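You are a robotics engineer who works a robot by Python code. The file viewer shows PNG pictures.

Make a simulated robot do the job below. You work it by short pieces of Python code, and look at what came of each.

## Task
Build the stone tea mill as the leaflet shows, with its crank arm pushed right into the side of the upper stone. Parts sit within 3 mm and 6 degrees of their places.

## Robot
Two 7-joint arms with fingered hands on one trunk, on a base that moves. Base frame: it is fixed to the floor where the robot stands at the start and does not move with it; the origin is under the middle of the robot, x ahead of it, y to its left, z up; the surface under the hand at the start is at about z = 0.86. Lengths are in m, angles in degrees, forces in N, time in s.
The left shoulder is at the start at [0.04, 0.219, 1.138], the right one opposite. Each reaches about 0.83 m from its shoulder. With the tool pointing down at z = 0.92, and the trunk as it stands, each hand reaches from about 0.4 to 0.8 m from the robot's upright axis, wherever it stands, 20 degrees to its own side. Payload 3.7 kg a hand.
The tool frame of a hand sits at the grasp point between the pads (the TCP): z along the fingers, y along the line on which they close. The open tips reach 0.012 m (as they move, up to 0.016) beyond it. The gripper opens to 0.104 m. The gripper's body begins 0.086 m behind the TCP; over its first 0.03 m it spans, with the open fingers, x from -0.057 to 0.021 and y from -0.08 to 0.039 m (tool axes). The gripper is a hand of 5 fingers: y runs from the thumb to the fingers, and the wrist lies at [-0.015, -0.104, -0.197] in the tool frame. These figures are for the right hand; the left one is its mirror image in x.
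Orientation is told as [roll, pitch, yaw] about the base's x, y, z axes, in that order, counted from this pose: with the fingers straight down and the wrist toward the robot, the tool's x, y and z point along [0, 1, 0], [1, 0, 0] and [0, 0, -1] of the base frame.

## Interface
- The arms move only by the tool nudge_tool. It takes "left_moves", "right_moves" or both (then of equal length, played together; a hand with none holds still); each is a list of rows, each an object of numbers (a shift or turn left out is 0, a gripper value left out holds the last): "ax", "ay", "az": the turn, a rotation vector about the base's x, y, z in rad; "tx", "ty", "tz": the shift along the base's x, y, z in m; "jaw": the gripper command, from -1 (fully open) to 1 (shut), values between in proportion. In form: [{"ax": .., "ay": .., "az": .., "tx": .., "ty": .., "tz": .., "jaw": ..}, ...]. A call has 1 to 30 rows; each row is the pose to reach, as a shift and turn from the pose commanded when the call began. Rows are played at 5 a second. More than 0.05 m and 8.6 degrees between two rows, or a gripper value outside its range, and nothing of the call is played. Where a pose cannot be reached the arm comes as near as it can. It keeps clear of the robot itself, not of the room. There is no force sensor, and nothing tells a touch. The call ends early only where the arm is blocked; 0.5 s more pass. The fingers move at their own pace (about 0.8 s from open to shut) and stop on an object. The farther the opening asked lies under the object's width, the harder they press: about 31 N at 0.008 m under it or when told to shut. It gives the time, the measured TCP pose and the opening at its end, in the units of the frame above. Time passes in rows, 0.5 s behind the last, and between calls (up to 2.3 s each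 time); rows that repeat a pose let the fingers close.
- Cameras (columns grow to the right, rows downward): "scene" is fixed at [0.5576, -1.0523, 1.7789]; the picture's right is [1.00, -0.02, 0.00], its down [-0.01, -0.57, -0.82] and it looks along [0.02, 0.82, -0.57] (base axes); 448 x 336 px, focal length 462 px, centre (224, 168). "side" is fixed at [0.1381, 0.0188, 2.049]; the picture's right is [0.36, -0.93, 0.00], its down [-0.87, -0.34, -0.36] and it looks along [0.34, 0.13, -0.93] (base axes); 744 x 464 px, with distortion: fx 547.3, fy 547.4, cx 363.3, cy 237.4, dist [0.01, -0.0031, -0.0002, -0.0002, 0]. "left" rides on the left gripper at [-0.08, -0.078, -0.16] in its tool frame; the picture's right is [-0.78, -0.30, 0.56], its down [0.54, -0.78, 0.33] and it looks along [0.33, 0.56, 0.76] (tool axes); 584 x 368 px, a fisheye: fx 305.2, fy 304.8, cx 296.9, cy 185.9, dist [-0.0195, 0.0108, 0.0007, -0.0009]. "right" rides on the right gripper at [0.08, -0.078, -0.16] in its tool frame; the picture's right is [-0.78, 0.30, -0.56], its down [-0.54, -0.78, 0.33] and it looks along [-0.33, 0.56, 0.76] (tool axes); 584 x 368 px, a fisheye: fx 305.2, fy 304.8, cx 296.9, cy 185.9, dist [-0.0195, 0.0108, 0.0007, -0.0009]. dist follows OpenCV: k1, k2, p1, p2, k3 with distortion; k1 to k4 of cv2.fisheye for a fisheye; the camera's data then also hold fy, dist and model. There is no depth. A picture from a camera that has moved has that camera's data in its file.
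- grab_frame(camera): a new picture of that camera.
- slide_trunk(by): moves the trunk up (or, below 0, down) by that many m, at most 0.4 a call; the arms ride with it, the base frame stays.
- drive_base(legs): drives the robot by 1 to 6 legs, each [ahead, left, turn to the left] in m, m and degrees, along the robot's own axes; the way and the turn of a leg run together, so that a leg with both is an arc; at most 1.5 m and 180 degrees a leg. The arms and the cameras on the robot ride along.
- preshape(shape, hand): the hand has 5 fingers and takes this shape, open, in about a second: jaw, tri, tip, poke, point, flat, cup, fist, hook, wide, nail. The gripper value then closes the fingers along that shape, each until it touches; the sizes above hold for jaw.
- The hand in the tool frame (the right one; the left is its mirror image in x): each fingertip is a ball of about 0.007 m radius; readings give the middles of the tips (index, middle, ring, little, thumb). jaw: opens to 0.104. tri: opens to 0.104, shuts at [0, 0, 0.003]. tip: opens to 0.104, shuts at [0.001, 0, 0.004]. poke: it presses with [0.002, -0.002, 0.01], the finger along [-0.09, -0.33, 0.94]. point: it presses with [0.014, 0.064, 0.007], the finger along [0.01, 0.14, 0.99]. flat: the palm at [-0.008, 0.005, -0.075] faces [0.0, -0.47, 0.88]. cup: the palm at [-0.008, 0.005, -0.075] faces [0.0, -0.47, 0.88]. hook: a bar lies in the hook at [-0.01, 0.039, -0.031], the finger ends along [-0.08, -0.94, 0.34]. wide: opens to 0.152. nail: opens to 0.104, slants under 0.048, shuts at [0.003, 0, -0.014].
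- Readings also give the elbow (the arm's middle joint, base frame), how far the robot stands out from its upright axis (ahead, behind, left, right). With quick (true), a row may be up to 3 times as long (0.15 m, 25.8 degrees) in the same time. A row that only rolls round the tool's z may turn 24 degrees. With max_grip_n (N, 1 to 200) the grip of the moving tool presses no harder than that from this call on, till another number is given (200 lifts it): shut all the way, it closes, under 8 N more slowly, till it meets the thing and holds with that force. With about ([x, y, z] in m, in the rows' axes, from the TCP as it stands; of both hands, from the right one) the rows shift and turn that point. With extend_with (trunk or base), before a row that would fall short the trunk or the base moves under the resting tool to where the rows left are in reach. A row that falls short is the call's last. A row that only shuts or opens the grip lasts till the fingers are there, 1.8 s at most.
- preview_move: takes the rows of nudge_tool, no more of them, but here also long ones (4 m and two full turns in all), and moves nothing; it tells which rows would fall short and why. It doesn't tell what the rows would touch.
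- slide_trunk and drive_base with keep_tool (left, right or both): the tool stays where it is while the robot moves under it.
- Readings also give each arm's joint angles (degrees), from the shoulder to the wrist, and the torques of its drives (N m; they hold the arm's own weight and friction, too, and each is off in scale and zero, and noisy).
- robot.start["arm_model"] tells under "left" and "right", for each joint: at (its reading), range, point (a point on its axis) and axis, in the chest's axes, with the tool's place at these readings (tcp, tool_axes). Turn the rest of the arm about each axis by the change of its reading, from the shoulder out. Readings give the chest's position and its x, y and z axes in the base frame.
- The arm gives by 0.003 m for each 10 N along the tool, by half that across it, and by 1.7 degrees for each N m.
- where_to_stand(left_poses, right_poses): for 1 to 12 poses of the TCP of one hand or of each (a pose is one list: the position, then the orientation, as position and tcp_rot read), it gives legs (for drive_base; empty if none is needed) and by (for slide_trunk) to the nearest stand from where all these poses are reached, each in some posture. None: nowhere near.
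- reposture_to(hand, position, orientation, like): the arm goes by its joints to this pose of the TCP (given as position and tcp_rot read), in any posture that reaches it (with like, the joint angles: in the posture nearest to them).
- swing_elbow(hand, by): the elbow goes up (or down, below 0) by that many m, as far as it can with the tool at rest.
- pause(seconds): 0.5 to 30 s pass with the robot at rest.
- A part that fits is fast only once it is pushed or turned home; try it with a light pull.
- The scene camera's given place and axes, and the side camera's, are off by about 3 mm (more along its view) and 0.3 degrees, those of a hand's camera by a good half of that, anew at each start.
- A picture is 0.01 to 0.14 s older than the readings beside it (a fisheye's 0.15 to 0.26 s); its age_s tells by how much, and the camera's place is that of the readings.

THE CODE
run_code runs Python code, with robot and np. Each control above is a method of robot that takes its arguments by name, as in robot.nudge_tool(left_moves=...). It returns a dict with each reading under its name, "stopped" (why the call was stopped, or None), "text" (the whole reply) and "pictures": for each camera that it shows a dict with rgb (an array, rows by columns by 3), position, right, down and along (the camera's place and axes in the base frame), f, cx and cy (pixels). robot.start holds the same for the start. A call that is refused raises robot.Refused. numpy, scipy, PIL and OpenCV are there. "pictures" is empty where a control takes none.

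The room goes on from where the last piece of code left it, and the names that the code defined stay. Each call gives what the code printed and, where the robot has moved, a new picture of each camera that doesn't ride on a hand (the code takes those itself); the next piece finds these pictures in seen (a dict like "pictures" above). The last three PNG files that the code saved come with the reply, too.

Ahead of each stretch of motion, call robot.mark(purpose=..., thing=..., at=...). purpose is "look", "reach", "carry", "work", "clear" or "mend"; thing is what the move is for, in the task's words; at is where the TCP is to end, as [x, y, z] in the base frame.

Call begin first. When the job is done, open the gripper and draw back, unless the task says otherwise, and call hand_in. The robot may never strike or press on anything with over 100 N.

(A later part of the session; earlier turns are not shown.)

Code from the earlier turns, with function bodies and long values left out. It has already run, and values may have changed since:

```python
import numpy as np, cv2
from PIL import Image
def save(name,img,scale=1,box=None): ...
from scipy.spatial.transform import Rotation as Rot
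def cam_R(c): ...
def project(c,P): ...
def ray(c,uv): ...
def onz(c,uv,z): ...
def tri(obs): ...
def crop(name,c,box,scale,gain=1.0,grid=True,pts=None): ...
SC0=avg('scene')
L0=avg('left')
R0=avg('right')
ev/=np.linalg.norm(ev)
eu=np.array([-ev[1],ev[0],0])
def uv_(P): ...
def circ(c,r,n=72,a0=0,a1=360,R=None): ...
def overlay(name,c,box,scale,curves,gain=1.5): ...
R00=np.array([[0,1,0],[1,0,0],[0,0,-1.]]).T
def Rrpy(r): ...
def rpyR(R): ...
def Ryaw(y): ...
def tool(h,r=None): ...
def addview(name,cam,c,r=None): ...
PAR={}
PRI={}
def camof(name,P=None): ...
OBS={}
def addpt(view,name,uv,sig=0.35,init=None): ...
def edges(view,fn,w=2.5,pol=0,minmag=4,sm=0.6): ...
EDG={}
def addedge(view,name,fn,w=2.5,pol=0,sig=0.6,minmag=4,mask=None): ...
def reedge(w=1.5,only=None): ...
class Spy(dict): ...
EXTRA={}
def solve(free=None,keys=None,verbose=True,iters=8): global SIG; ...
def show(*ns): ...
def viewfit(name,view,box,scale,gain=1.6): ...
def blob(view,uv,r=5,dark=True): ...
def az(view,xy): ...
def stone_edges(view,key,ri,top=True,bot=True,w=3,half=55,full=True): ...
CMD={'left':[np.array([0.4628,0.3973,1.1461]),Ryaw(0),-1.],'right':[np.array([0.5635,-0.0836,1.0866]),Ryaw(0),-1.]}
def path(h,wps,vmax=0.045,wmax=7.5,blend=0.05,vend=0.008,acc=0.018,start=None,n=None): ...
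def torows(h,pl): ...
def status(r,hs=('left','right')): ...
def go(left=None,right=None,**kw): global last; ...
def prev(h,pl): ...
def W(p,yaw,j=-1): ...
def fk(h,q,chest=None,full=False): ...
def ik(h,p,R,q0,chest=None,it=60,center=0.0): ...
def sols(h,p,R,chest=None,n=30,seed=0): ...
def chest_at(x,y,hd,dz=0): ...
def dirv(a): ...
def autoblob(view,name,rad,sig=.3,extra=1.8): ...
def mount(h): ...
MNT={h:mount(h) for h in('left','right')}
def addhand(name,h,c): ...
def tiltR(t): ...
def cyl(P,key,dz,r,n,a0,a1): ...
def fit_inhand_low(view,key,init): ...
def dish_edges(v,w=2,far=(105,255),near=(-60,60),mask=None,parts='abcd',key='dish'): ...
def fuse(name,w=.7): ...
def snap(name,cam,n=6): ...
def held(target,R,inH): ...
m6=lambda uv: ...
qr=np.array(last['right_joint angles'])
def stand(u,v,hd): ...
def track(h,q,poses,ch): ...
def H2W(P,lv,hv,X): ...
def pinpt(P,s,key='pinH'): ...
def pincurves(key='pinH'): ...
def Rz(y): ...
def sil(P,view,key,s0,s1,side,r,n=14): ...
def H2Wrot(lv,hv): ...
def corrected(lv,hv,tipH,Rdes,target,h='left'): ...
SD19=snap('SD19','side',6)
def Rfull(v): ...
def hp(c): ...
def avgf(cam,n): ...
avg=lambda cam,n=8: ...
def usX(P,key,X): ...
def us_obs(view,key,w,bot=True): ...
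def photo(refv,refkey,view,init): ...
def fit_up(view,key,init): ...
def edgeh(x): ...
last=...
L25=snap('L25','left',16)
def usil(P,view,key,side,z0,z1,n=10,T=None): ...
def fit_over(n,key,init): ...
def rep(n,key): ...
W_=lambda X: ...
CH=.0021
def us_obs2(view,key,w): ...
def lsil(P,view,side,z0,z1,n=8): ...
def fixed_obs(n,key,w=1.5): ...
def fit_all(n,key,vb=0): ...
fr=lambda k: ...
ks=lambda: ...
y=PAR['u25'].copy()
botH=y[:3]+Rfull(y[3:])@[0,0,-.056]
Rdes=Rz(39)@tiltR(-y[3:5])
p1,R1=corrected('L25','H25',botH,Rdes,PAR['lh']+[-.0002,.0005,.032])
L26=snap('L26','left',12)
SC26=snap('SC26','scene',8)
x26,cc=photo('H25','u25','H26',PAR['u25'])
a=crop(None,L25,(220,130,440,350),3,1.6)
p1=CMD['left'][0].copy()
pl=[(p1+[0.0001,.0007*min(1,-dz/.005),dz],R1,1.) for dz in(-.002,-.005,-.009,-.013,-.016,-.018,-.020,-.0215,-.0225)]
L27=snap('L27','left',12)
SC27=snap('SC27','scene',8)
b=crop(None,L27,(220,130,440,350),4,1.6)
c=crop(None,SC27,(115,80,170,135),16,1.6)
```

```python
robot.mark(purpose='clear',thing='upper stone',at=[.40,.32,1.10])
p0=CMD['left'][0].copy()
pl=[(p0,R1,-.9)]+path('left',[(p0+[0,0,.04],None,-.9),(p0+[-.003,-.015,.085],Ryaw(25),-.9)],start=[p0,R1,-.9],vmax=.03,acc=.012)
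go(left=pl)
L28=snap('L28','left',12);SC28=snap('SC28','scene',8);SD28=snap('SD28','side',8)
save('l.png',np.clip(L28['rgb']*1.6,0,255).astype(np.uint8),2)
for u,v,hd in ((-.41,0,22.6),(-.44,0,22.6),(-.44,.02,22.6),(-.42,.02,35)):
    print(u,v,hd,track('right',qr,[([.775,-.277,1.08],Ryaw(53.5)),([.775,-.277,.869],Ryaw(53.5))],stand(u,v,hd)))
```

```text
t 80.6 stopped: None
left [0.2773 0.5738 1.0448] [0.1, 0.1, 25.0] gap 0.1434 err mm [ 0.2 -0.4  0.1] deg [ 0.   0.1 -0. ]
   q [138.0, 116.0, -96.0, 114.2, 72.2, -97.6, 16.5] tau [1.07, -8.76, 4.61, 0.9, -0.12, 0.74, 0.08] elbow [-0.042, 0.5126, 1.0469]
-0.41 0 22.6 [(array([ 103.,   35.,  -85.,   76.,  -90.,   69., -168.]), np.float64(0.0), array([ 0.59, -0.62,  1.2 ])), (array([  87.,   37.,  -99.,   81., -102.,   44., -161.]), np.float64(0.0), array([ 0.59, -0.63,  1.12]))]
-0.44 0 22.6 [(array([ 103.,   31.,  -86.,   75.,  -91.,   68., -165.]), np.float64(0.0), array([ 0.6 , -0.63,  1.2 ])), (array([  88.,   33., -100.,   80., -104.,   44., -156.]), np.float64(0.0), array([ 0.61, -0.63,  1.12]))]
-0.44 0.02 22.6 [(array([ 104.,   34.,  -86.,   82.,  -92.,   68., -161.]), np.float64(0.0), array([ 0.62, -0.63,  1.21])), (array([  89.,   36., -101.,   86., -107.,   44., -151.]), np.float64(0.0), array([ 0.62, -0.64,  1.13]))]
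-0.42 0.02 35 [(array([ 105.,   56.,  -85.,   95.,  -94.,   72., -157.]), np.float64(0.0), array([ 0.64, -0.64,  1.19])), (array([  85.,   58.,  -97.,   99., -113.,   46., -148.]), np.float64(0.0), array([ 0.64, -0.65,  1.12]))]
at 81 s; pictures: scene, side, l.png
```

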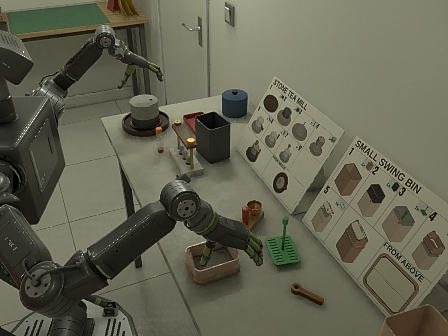

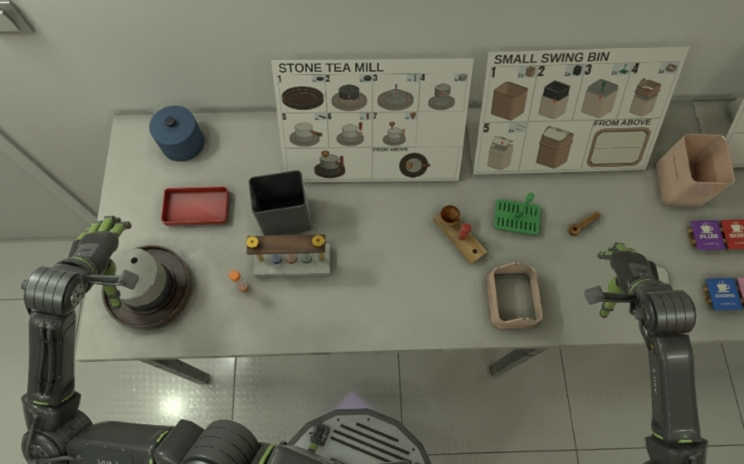

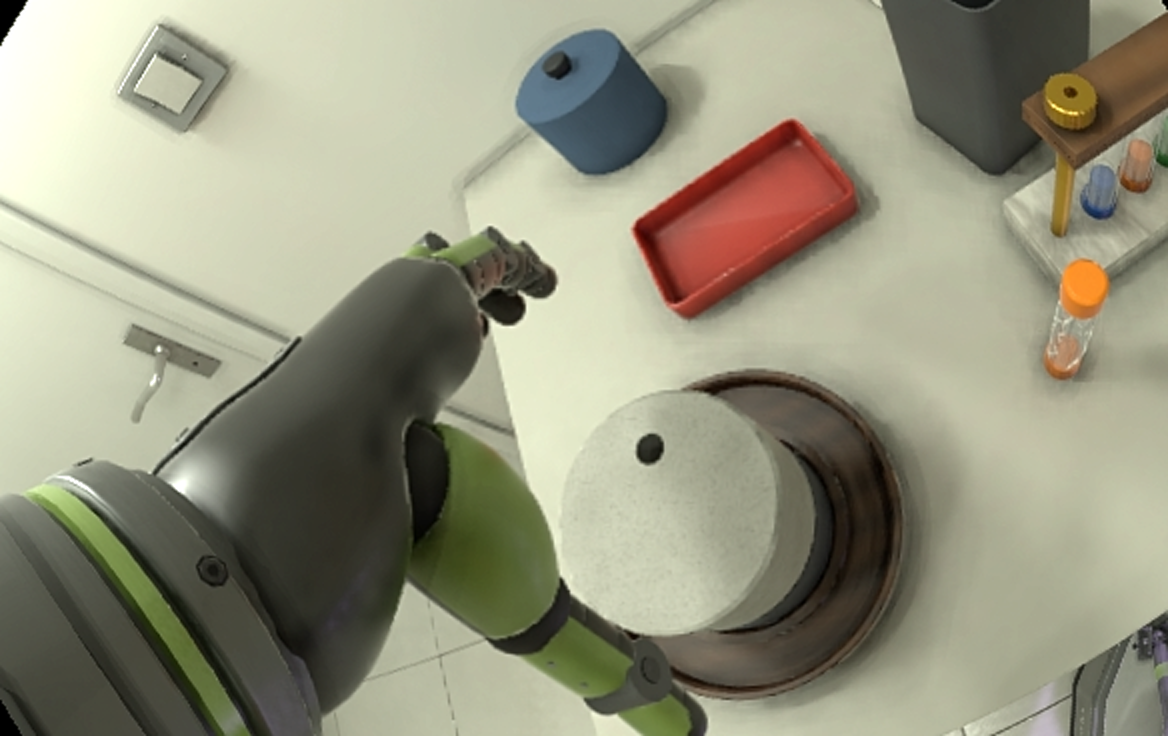

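```python
PAR['U']=np.r_[PAR['lh'][:2],.9705,0,0,np.radians(11.5)];PRI['U']=(PAR['U'].copy(),[.01,.01,.01,.002,.002,.2])
def U_obs(v,w=2,parts='fnb',farrg=(110,250),nearrg=(-60,60),botrg=(-55,55),key='U',mask=None,feed=True):
    a=az(v,PAR[key])-np.degrees(PAR[key][5])
    if 'f' in parts: addedge(v,key+'_far',lambda P:usX(P,key,circ([0,0,-CH],.055,30,a+farrg[0],a+farrg[1])),w,minmag=2.5,sig=.7,mask=mask)
    if 'n' in parts: addedge(v,key+'_near',lambda P:usX(P,key,circ([0,0,-CH],.055,24,a+nearrg[0],a+nearrg[1])),w,minmag=1.2,pol=-1,sig=1.2,mask=mask)
    if 'b' in parts: addedge(v,key+'_bot',lambda P:usX(P,key,circ([0,0,-P['ub'][0]],.055,30,a+botrg[0],a+botrg[1])),w,minmag=3,pol=-1,sig=.7,mask=mask)
    if feed: addedge(v,key+'_feed',lambda P:usX(P,key,circ([.0282,0,0],P['feedr'][0],20)),w,pol=1,minmag=2,sig=.6)
for k in [k for k in OBS if k[0] in('SC25','SD25','H26','H27','H25','H21')]: OBS.pop(k);EDG.pop(k,None)
EXTRA.pop('u21');PAR['ub']=np.array([.0558])
addedge('L28','dish_rim',lambda P:circ([*P['dish'],P['dg'][4]],P['dg'][3],60,185,370),3,pol=1,mask=lambda uv:(uv[:,0]>360))
addedge('L28','dish_ringin',lambda P:circ([*P['dish'],P['dg'][2]],P['dg2'][0],30,205,300),2.5,pol=1,minmag=2,mask=lambda uv:uv[:,0]>380)
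autoblob('L28','knobL',.003,.5)
for w in(3,1.5):
    U_obs('L28',w);U_obs('SD28',w,'b',feed=True,botrg=(-30,60));solve(verbose=0)
show('U','lh','dish','ub','c_left');print('socket dir',180+np.degrees(PAR['U'][5]),'top above lower stone',PAR['U'][2]-PAR['lh'][2])
viewfit('a.png','L28',(265,165,465,360),5,1.5)
sdir=180+np.degrees(PAR['U'][5]);S=PAR['U'][:3]+.055*dirv(sdir)-[0,0,.0168]
chC=stand(.187,.01,45);print('C',chC[0],'S',S)
def camat(h,p,R):
    c=dict(L0 if h=='left' else R0);c['position']=p+R@MNT[h][0];c['right'],c['down'],c['along']=MNT[h][1]@R.T;return c
ql=np.array([110,60,-95,110,90,-80,0.])
for cd,dist,dep in((130,.24,28),(140,.24,28)):
  cp=S+dist*(np.cos(np.radians(dep))*dirv(cd)+[0,0,np.sin(np.radians(dep))])
  for yaw in(-40,-20,0):
    for roll in(0,-20,-35):
        R=Rz(yaw)@Rot.from_euler('x',roll,degrees=True).as_matrix()@R00;p=cp-R@MNT['left'][0]
        q,e,pts=ik('left',p,R,ql,chC,center=.2)
        print(cd,yaw,roll,np.round(p,3),'px',np.round(project(camat('left',p,R),S)[0]),np.round(q),round(e,3))
```

```text
L28 knobL [536.7  42.2] d [-1.94  3.58]
U [ 0.2782  0.5915  0.9716 -0.0005 -0.0002  0.2033] +- [0.5  0.52 1.14 1.91 1.92 8.88]
lh [0.2778 0.5911 0.9125] +- [0.46 0.56 1.1 ]
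dish [0.2778 0.5917] +- [0.46 0.58]
ub [0.0559] +- [0.51]
c_left [-0.0039  0.0034 -0.0016  0.0005  0.0025  0.0013] +- [1.5  1.38 1.21 0.64 0.6  0.83]
socket dir 191.65094144618575 top above lower stone 0.05902743304165692
C [-0.0606  0.1786  1.1376] S [0.2243 0.5804 0.9548]
130 -40 0 [0.199 0.754 0.907] px [337. -10.] [ 76.  33. -64.  50. 105. -84. -72.] 0.0
130 -40 -20 [0.161 0.708 0.89 ] px [298.  26.] [ 75.  31. -68.  44. 112. -96. -65.] 0.0
130 -40 -35 [0.131 0.672 0.89 ] px [264.  47.] [  74.   31.  -71.   44.  119. -104.  -58.] 0.0
130 -20 0 [0.189 0.791 0.907] px [428. -47.] [ 74.  38. -63.  55. 100. -74. -55.] 0.0
130 -20 -20 [0.168 0.735 0.89 ] px [395.  12.] [ 71.  36. -61.  50. 108. -86. -49.] 0.0
130 -20 -35 [0.152 0.691 0.89 ] px [360.  50.] [ 68.  35. -59.  49. 114. -93. -42.] 0.0
130 0 0 [0.166 0.823 0.907] px [529. -56.] [ 74.  46. -66.  63.  94. -64. -34.] 0.0
130 0 -20 [0.166 0.763 0.89 ] px [493.  25.] [ 67.  43. -58.  59. 104. -74. -31.] 0.0
130 0 -35 [0.166 0.716 0.89 ] px [454.  77.] [ 62.  41. -51.  59. 109. -80. -26.] 0.0
140 -40 0 [0.173 0.728 0.907] px [297.  17.] [ 73.  41. -65.  66. 107. -81. -65.] 0.0
140 -40 -20 [0.135 0.682 0.89 ] px [253.  43.] [ 72.  40. -69.  62. 115. -92. -58.] 0.0
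140 -40 -35 [0.105 0.646 0.89 ] px [216.  55.] [ 70.  40. -71.  61. 122. -99. -51.] 0.0
140 -20 0 [0.163 0.765 0.907] px [381. -31.] [ 72.  47. -65.  69. 101. -71. -49.] 0.0
140 -20 -20 [0.142 0.709 0.89 ] px [346.  16.] [ 67.  44. -62.  66. 110. -82. -43.] 0.0
140 -20 -35 [0.126 0.665 0.89 ] px [312.  45.] [ 63.  43. -59.  65. 117. -89. -36.] 0.0
140 0 0 [0.14  0.797 0.907] px [477. -55.] [ 72.  53. -68.  76.  95. -61. -29.] 0.0
140 0 -20 [0.14  0.737 0.89 ] px [444.  15.] [ 64.  51. -60.  73. 106. -70. -26.] 0.0
140 0 -35 [0.14 0.69 0.89] px [408.  60.] [ 57.  48. -52.  72. 112. -76. -22.] 0.0
at 81 s; pictures: a.png
```

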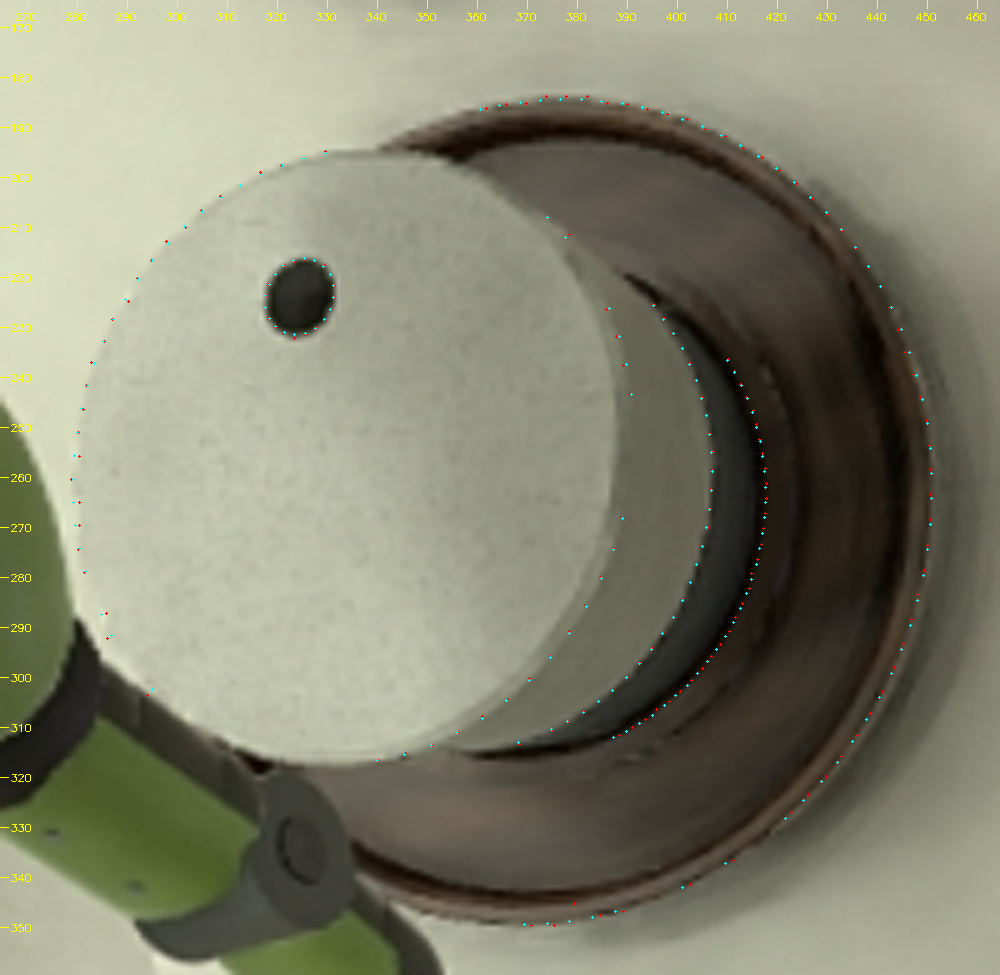

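```python
robot.mark(purpose='clear',thing='upper stone',at=[.54,.27,1.10])
p0=CMD['left'][0]
pl=path('left',[(p0+[.04,-.05,.055],Ryaw(12),-.6),([.54,.27,1.10],Ryaw(-40),.7)],blend=.07)
r=prev('left',pl)
def leg_to(x,y,hd,now):
    x0,y0,h0=now;th=np.radians(hd-h0);d=(Rz(-h0)@[x-x0,y-y0,0])[:2]
    M=np.array([[np.sin(th),-(1-np.cos(th))],[1-np.cos(th),np.sin(th)]])/th if abs(th)>1e-4 else np.eye(2)
    a=np.linalg.solve(M,d);return [float(a[0]),float(a[1]),float(hd-h0)]
def leg_track(leg,now,pts):
    out=[]
    for t in np.linspace(0,1,6):
        th=np.radians(leg[2])*t;M=(np.array([[np.sin(th),-(1-np.cos(th))],[1-np.cos(th),np.sin(th)]])/th if abs(th)>1e-4 else np.eye(2))*t
        b=np.r_[now[:2],0]+Rz(now[2])@np.r_[M@leg[:2],0];R=Rz(now[2]+leg[2]*t)
        print(np.round(uv_(b)[0,:2],2),[np.round(uv_(b+R@Rz(-now[2])@(np.array(p)-np.r_[now[:2],0]))[0],2).tolist() for p in pts])
B=-.42*eu+0.0*ev;now=np.array([0,0,0.]);legB=leg_to(B[0],B[1],40,now);print(legB)
leg_track(legB,now,[[.54,.27,1.1],last['right_position'],last['right_elbow']])
print(track('right',np.array(last['right_joint angles']),[([.775,-.277,1.0],Ryaw(53.5)),([.775,-.277,.869],Ryaw(53.5))],chest_at(B[0],B[1],40)))
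print('pink bin',uv_(onz(camof('SD0'),[(684,137),(725,137),(688,185),(730,185)],.99)))
if 'every row' in r['text']: go(left=pl)
```

```text
every row is in reach
left fingertips at the last pose, as now bent (base frame): [[0.597, 0.214, 1.111], [0.608, 0.227, 1.11], [0.619, 0.239, 1.113], [0.626, 0.256, 1.135], [0.479, 0.321, 1.111]]
[0.019758083741458474, -0.42819651121014773, 40.0]
[0. 0.] [[0.04, 0.6, 1.1], [-0.51, 0.42, 1.02], [-0.52, 0.05, 1.09]]
[-0.08 -0.02] [[0.04, 0.57, 1.1], [-0.53, 0.47, 1.02], [-0.58, 0.1, 1.09]]
[-0.17 -0.04] [[0.04, 0.53, 1.1], [-0.54, 0.51, 1.02], [-0.65, 0.16, 1.09]]
[-0.25 -0.04] [[0.03, 0.5, 1.1], [-0.55, 0.56, 1.02], [-0.7, 0.22, 1.09]]
[-0.34 -0.02] [[0.02, 0.47, 1.1], [-0.55, 0.61, 1.02], [-0.75, 0.3, 1.09]]
[-0.42  0.  ] [[-0.0, 0.43, 1.1], [-0.54, 0.65, 1.02], [-0.78, 0.37, 1.09]]
[(array([  92.,   64.,  -82.,   99., -102.,   65., -156.]), np.float64(0.0), array([ 0.63, -0.64,  1.15])), (array([  83.,   64.,  -94.,   99., -112.,   47., -150.]), np.float64(0.0), array([ 0.63, -0.64,  1.12]))]
pink bin [[-0.7628  0.7634  0.99  ]
 [-0.8532  0.7608  0.99  ]
 [-0.7434  0.6451  0.99  ]
 [-0.8327  0.6426  0.99  ]]
t 83.9 stopped: None
left [0.5387 0.2704 1.0997] [-0.3, 0.1, -40.1] gap 0.0223 err mm [-1.3  0.4 -0.3] deg [-0.2  0.3 -0.1]
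   q [120.4, 56.1, -104.5, 85.9, 113.2, -65.8, -11.4] tau [13.11, -3.18, 6.03, -0.81, 0.18, 0.77, 0.1] elbow [0.2063, 0.4734, 1.2306]
at 84 s; pictures: scene, side
```

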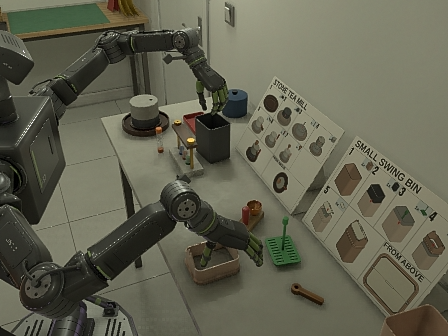

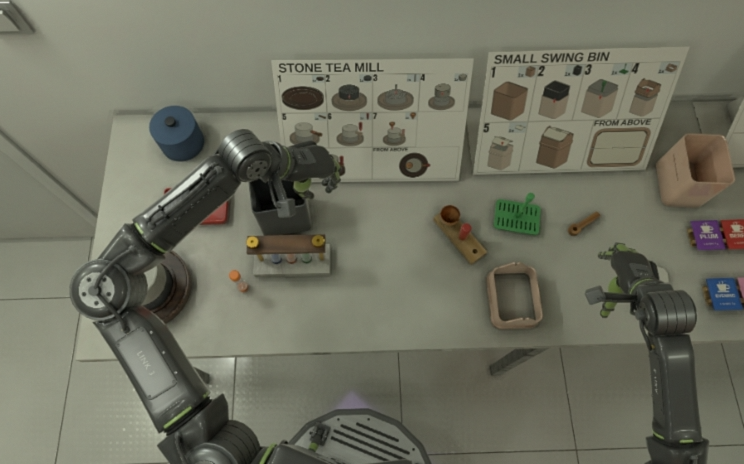

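```python
robot.mark(purpose='reach',thing='crank arm',at=[.775,-.277,.869])
before={h:tool(h) for h in('left','right')};cb=(np.array(last['chest position']),np.array(last['chest axes']).T)
last=robot.drive_base(legs=[legB]);print(last['text'])
def rebase():
    for h in('left','right'):
        p,R=tool(h);CMD[h][0]=p;CMD[h][1]=R
rebase()
last=robot.preshape(shape='tri',hand='right');CMD['right'][2]=-1.;status(last)
R30=snap('R30','right',10);L30=snap('L30','left',8);SD30=snap('SD30','side',8)
save('r.png',np.clip(R30['rgb']*1.6,0,255).astype(np.uint8),2);save('l.png',np.clip(L30['rgb']*1.6,0,255).astype(np.uint8),2)
print(project(camof('R30'),PAR['eye']),project(camof('L30'),[PAR['knobR'],PAR['rackhole'],PAR['eye']]))
```

```text
time: 87.1
left_position: [0.4018, 0.1662, 1.1007]
left_tcp_rot: [0.1, 0.1, -0.4]
left_finger_gap: 0.0223
left_shape: wide
left_fingertips: [[-0.0056, 0.0184, 0.004], [0.011, 0.0194, 0.0038], [0.0274, 0.0198, -0.0005], [0.0434, 0.021, -0.0117], [-0.0001, -0.0193, 0.0033]]
left_joint angles: [120.6, 56.1, -104.6, 86.2, 112.8, -65.8, -11.3]
left_joint torques: [12.11, -2.97, 5.84, -0.91, 0.13, 0.82, 0.08]
left_elbow: [0.0203, 0.111, 1.2332]
right_position: [0.8108, -0.2481, 1.0214]
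right_tcp_rot: [0.2, 0.1, 51.8]
right_finger_gap: 0.1037
right_shape: jaw
right_fingertips: [[0.0059, 0.0583, 0.0033], [-0.012, 0.0586, 0.0039], [-0.028, 0.0589, -0.0001], [-0.0436, 0.0568, -0.0196], [-0.0004, -0.0593, 0.002]]
right_joint angles: [74.9, 51.4, -50.9, 86.4, -112.4, 80.5, -164.4]
right_joint torques: [15.73, 2.66, 7.22, 1.99, -0.17, -0.76, 0.16]
right_elbow: [0.6425, -0.5787, 1.0959]
trunk travel left (down, up): [-0.376, 0.096]
robot x, y, heading: [0.1568, -0.3888, 39.7]
stands out: [0.667, 0.359, 0.541, 0.534]
chest position: [0.1618, -0.3851, 1.1374]
chest axes: [[0.7681, 0.6403, -0.0023], [-0.6403, 0.7681, 0.0005], [0.0021, 0.0011, 1.0]]
t 88.0 stopped: None
left [0.4014 0.167  1.1006] [0.1, 0.1, -0.3] gap 0.0223 err mm [-0.4  0.8 -0.1] deg [-0.   0.   0.1]
   q [120.6, 56.1, -104.6, 86.1, 112.8, -65.8, -11.3] tau [12.84, -3.38, 5.9, -0.82, 0.18, 0.79, 0.1] elbow [0.0203, 0.111, 1.2332]
right [ 0.8104 -0.2476  1.0216] [0.2, 0.1, 51.8] gap 0.102 err mm [-0.4  0.5  0.2] deg [0. 0. 0.]
   q [74.9, 51.4, -50.9, 86.5, -112.5, 80.5, -164.4] tau [15.58, 2.54, 7.18, 2.08, -0.17, -0.67, 0.14] elbow [0.6425, -0.5787, 1.0959]
[[172.4875 289.192 ]] [[272.8475 234.1643]
 [450.5513  65.4609]
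 [478.7148 -19.1564]]
at 88 s; pictures: scene, side, r.png, l.png
```

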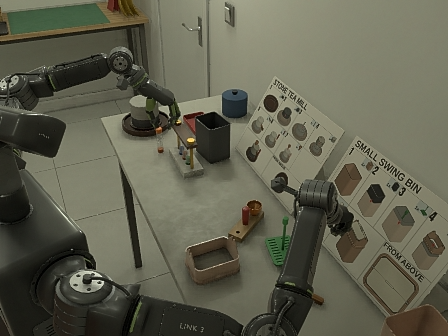

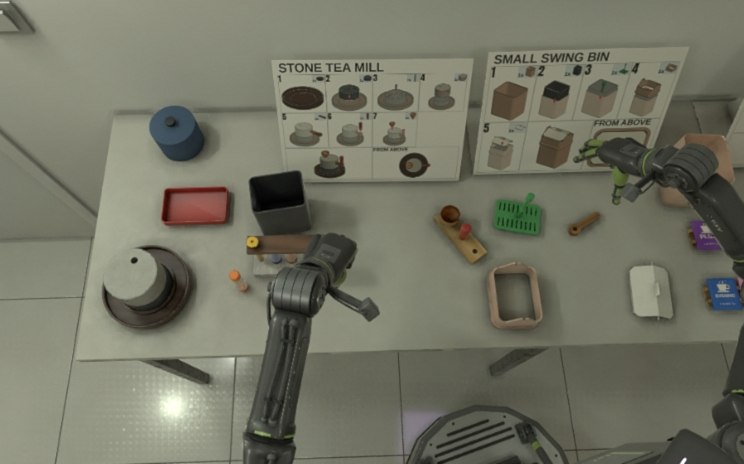

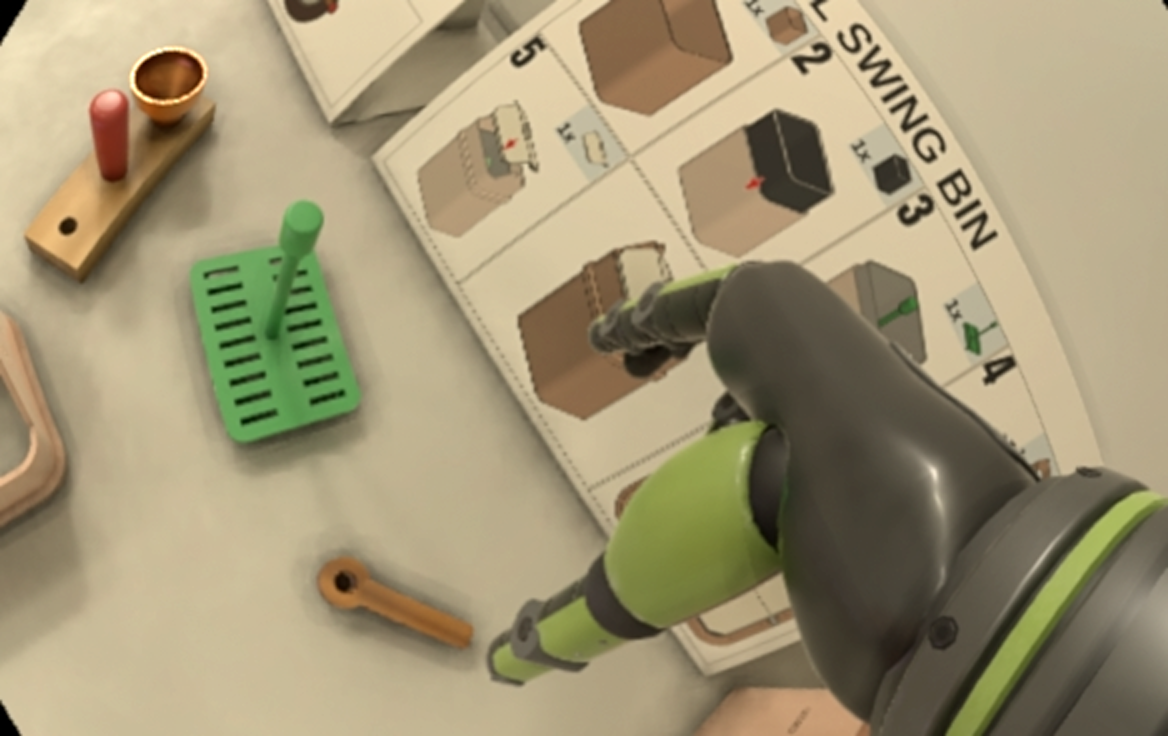

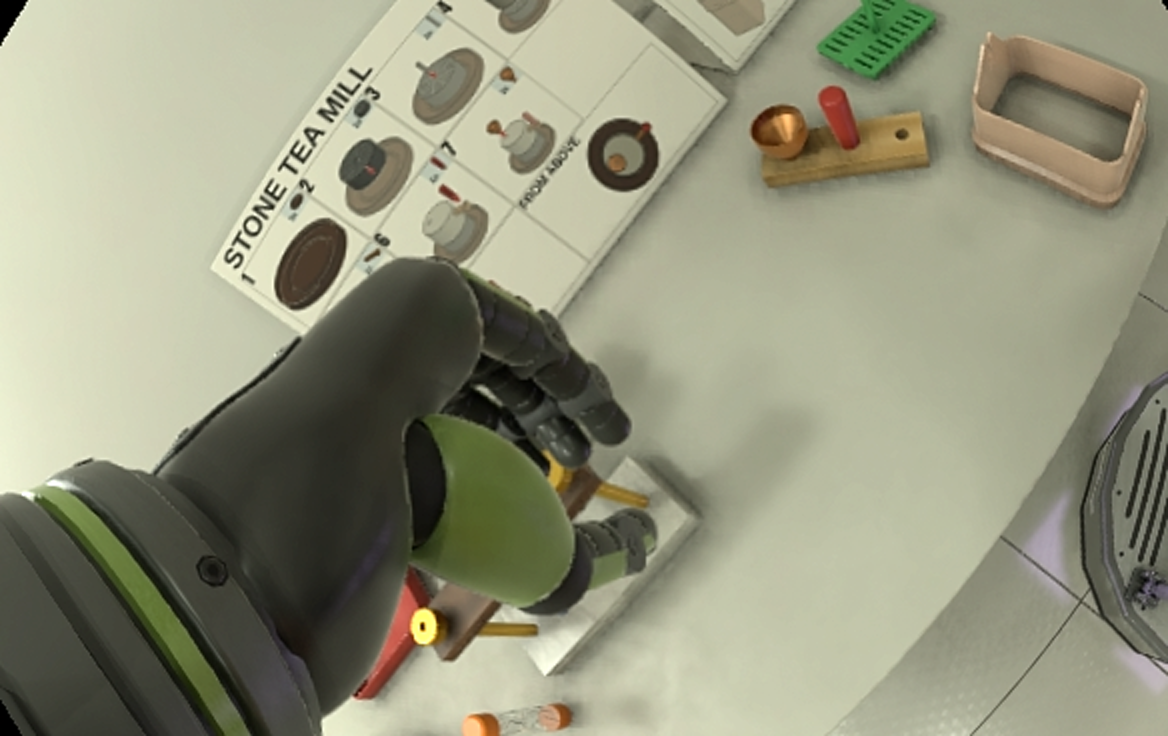

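```python
crop('a.png',R30,(150,270,250,335),14,1.7)
a=crop(None,R30,(5,15,115,145),7,1.7);b=crop(None,L30,(365,30,475,100),7,1.7)
Image.fromarray(np.hstack([a,np.vstack([b,np.zeros((a.shape[0]-b.shape[0],b.shape[1],3),np.uint8)])])).save('b.png')
a=crop(None,SD19,(560,200,610,245),16,1.6);b=crop(None,SC0,(283,275,333,320),16,1.6)
Image.fromarray(np.hstack([a,b])).save('c.png')
```

```text
at 88 s; pictures: a.png, b.png, c.png
```

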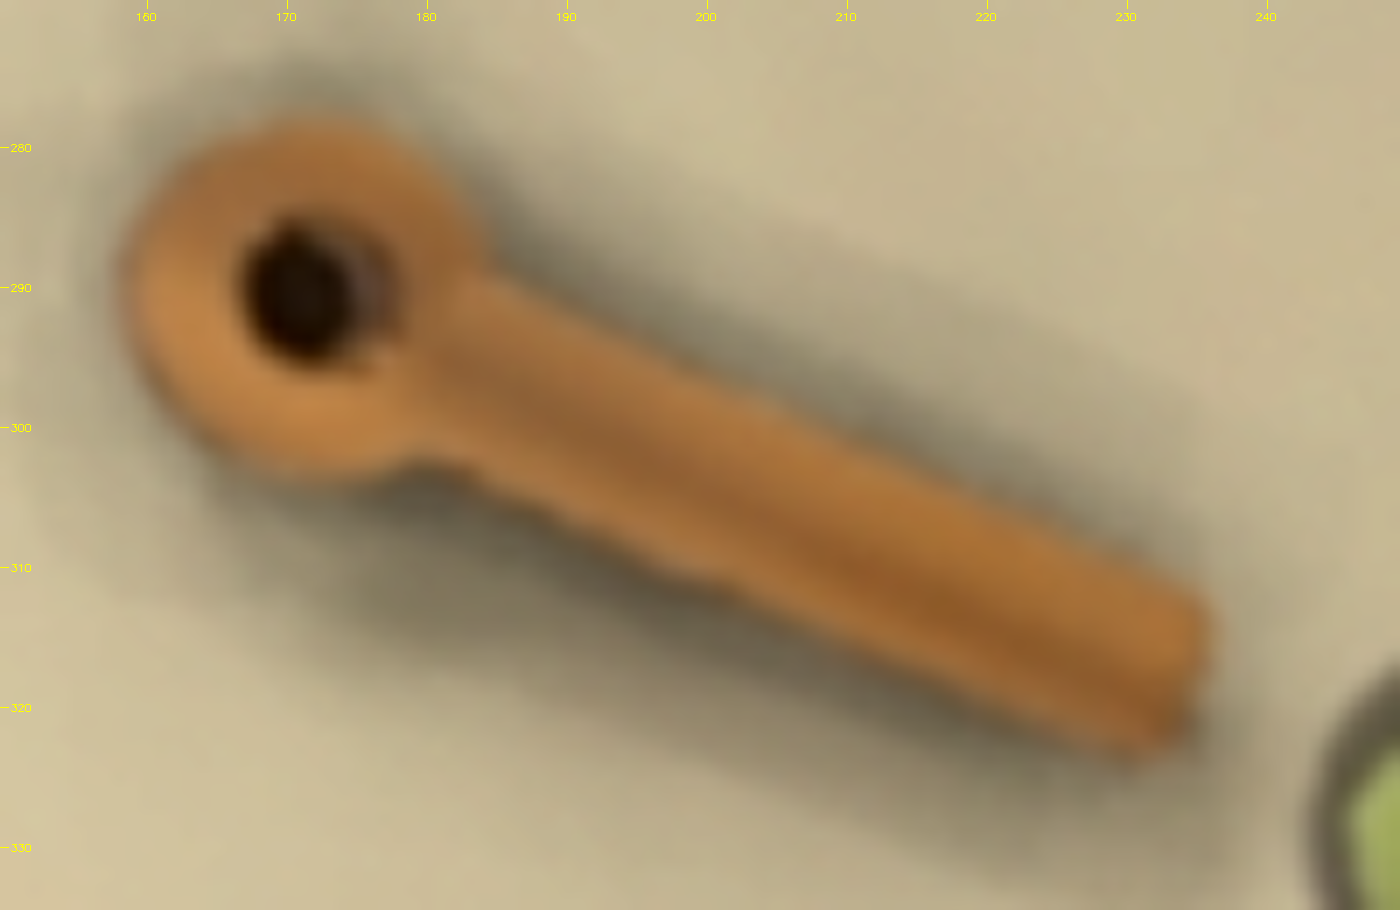

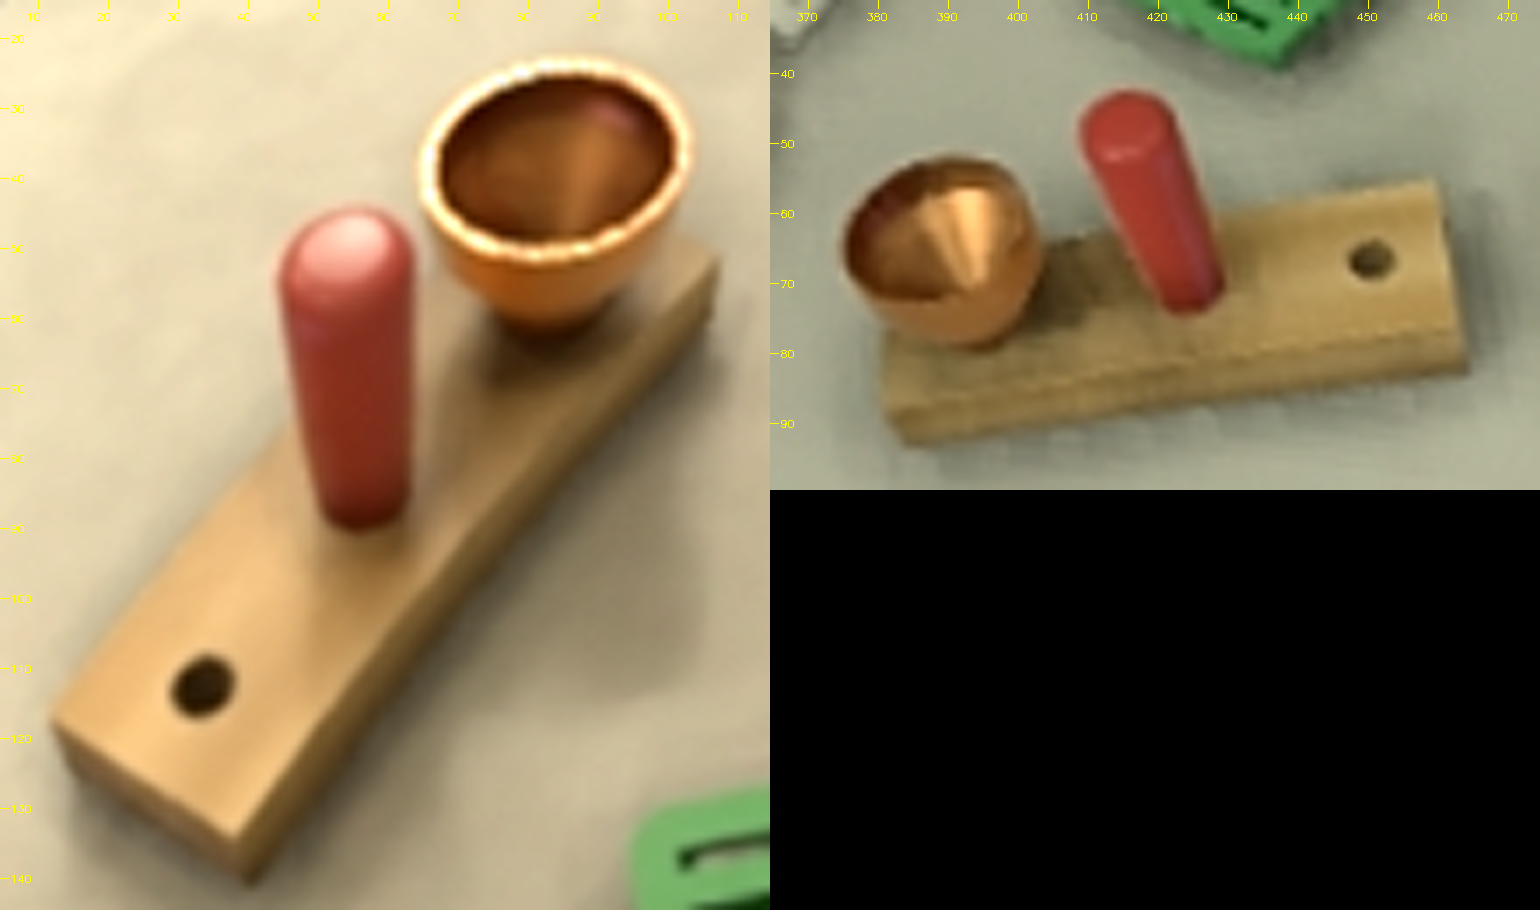

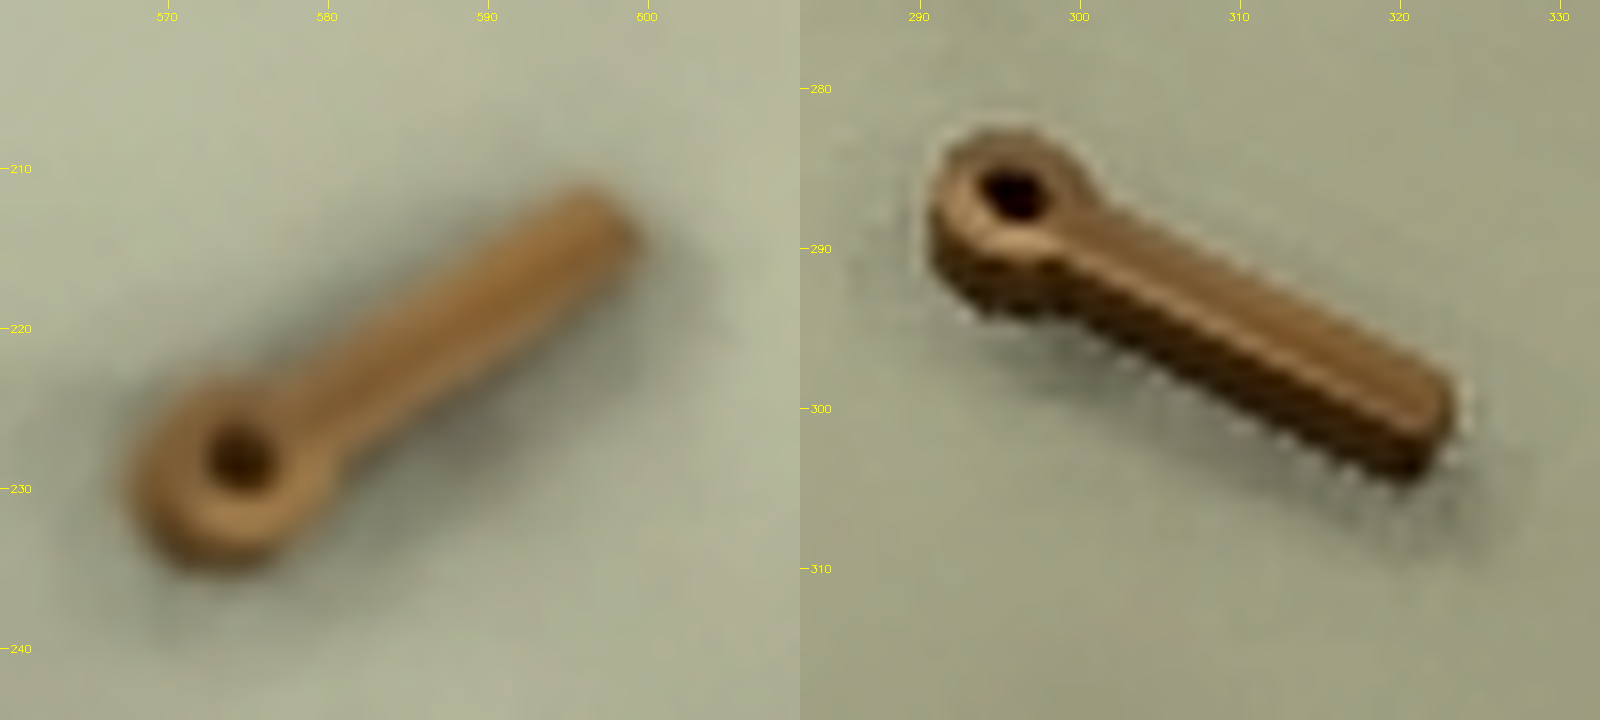

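```python
def line(a,b,n=12): return np.linspace(a,b,n)
PAR['KD']=np.array([.069,.007,.007,.013,.0056]);PRI['KD']=(PAR['KD'].copy(),[.003,.001,.001,.001,.001])
PAR['K']=np.array([.7573,-.264,.865,0,0,np.radians(-36.5)]);PRI['K']=(PAR['K'].copy(),[.01,.01,.01,.002,.002,.2])
def crank_obs(v,key,w=1.5,T=None,parts='hseE',xr=(.018,.064),mask=None,sig=.6):
    W_=lambda P,X:(usX(P,key,X) if T is None else T(P,usX(P,key,X)))
    O=W_(PAR,np.vstack([np.zeros(3),np.eye(3)*.01]));Rk=(O[1:]-O[0]).T/.01
    cl=Rk.T@(camof(v)['position']-O[0]);a=np.degrees(np.arctan2(cl[1],cl[0]));sd=np.sign(cl[1]);KD=PAR['KD']
    if 'h' in parts: addedge(v,key+'_hole',lambda P:W_(P,circ([0,0,P['KD'][2]],P['KD'][4],16)),w,pol=1,sig=sig,mask=mask)
    if 's' in parts:
        addedge(v,key+'_far',lambda P:W_(P,line([xr[0],-sd*P['KD'][1],P['KD'][2]],[xr[1],-sd*P['KD'][1],P['KD'][2]])),w,sig=sig,mask=mask,minmag=2)
        zz=-1 if abs(cl[1])>KD[1] else 1
        addedge(v,key+'_near',lambda P:W_(P,line([xr[0],sd*P['KD'][1],zz*P['KD'][2]],[xr[1],sd*P['KD'][1],zz*P['KD'][2]])),w,sig=sig*1.3,mask=mask,minmag=2)
    if 't' in parts: addedge(v,key+'_neartop',lambda P:W_(P,line([xr[0],sd*P['KD'][1],P['KD'][2]],[xr[1],sd*P['KD'][1],P['KD'][2]])),w,sig=sig*1.3,mask=mask,minmag=2)
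    if 'e' in parts:
        zz2=1 if cl[0]<KD[0] else -1
        addedge(v,key+'_end',lambda P:W_(P,line([P['KD'][0],-.004,zz2*(P['KD'][2]-.0005)],[P['KD'][0],.004,zz2*(P['KD'][2]-.0005)],6)),w,sig=sig,mask=mask,minmag=2)
    if 'E' in parts:
        an=np.arange(45,316,9.);dd=np.cos(np.radians(an-a))
        for nm,sel,z in(('eyetop',dd<-.15,1),('eyebot',dd>.15,-1)):
            idx=np.where(sel)[0]
            for j,seg in enumerate(np.split(idx,np.where(np.diff(idx)>1)[0]+1)):
                if len(seg)>=4: addedge(v,key+nm+str(j),lambda P,seg=seg,z=z:W_(P,circ([0,0,z*P['KD'][2]],P['KD'][3],len(seg),an[seg[0]],an[seg[-1]])),w,sig=sig*1.2,mask=mask,minmag=2)
for k in [k for k in OBS if k[1]=='eye']: OBS.pop(k)
addpt('R30','rackhole',blob('R30',(33.4,112.6),6),.3);addpt('L30','rackhole',blob('L30',(450.6,66.6),4.5),.3);autoblob('SD30','rackhole',.005,.25);autoblob('L30','knobL',.003,.5)
solve(verbose=0)
for w in(3,2,1.5):
    for v in('R30','R9','SD19','SC0'): crank_obs(v,'K',w if v[0]=='R' else 1.5,parts='hseE'+('t' if v in('SC0','R9') else ''),sig=.6 if v[0]=='R' else .8)
    solve(verbose=0)
show('K','KD','c_right','v_R30','rackhole');print(np.degrees(PAR['K'][5]))
a=viewfit(None,'R30',(150,270,250,335),9,1.7);b=viewfit(None,'R9',(245,115,320,180),9,1.7)
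Image.fromarray(np.hstack([a,b])).save('a.png')
# socket size from L3
c=camof('L3');cor=np.array([(269.8,82.1),(280.2,91.6),(272.2,105.6),(260.6,96.3)])
d=ray(c,cor);o=c['position']-PAR['us'];A=(d[:,:2]**2).sum(1);Bq=d[:,:2]@o[:2];t=(-Bq-np.sqrt(Bq**2-A*(o[:2]@o[:2]-.055**2)))/A;X=o+d*t[:,None]
print('socket corners: arc mm, below top mm',np.round(np.c_[(np.degrees(np.arctan2(X[:,1],X[:,0]))%360-214)*np.pi/180*55,(PAR['feed'][2]-PAR['us'][2]-X[:,2])*1000],1))
```

```text
SD30 rackhole [474.6 250.8] d [-0.09 -0.09]
L30 knobL [211.5 312.3] d [-0.62  0.61]
K [ 0.7571 -0.2636  0.8678  0.0003  0.0003 -0.625 ] +- [0.72 0.67 1.34 1.98 1.97 4.05]
KD [0.073  0.0067 0.0067 0.0128 0.0049] +- [0.38 0.13 0.26 0.16 0.14]
c_right [ 0.0006 -0.0001  0.0003 -0.0016  0.0009 -0.0001] +- [2.   2.25 1.7  0.93 0.93 1.  ]
v_R30 [ 0.0003 -0.0001  0.0007 -0.0001 -0.0002  0.0003] +- [1.32 1.31 1.29 0.51 0.49 0.54]
rackhole [ 0.6194 -0.0634  0.8768] +- [0.56 0.51 1.19]
-35.809452482590395
socket corners: arc mm, below top mm [[ 8.1 10.5]
 [ 8.  24.6]
 [-5.7 24.7]
 [-5.9  9.9]]
at 88 s; pictures: a.png
```

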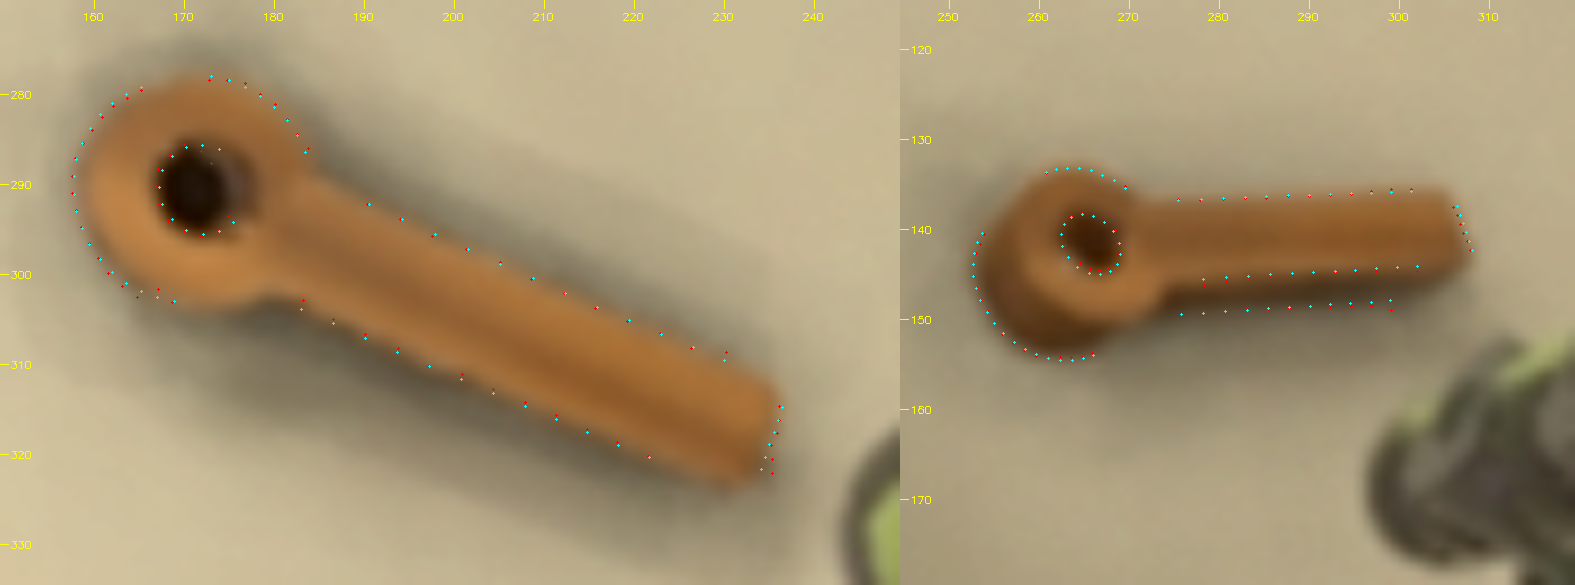

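```python
K=PAR['K'].copy();kyaw=np.degrees(K[5]);Rk=Ryaw(kyaw+90)
gk=K[:3]+.0255*dirv(kyaw);print(gk)
robot.mark(purpose='reach',thing='crank arm',at=[gk[0],gk[1],.871])
pl=path('right',[([gk[0]+.003,gk[1]+.003,.95],Rk,.2),([gk[0],gk[1],.905],Rk,.3)],vmax=.035,acc=.012,vend=.004,blend=.03)
r=prev('right',pl+[(np.r_[gk[:2],.869],Rk,.3)])
if 'every row' in r['text']:
    go(right=pl);print(last['right_fingertips'])
    R31=snap('R31','right',10)
    crank_obs('R31','K',3,parts='hE',mask=lambda uv:uv[:,0]<265)
    viewfit('a.png','R31',(190,170,350,300),8,1.7)
```

```text
[ 0.7778 -0.2785  0.8678]
every row is in reach
right fingertips at the last pose, as now bent (base frame): [[0.805, -0.227, 0.866], [0.82, -0.236, 0.865], [0.793, -0.299, 0.919], [0.802, -0.307, 0.924], [0.743, -0.326, 0.867]]
t 89.9 stopped: None
right [ 0.7778 -0.2782  0.9046] [0.0, 0.3, 54.0] gap 0.0353 err mm [-0.   0.3 -0.4] deg [-0.2  0.2 -0.2]
   q [57.6, 60.8, -53.0, 99.0, -115.6, 65.0, -160.6] tau [13.47, 4.83, 7.86, 1.89, -0.19, -0.6, 0.12] elbow [0.6194, -0.6405, 1.0573]
[[0.0086, 0.0231, 0.0038], [-0.0091, 0.0227, 0.0039], [-0.0253, -0.0068, -0.0569], [-0.0361, -0.0085, -0.0629], [-0.0003, -0.023, 0.0018]]
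at 90 s; pictures: scene, side, a.png
```

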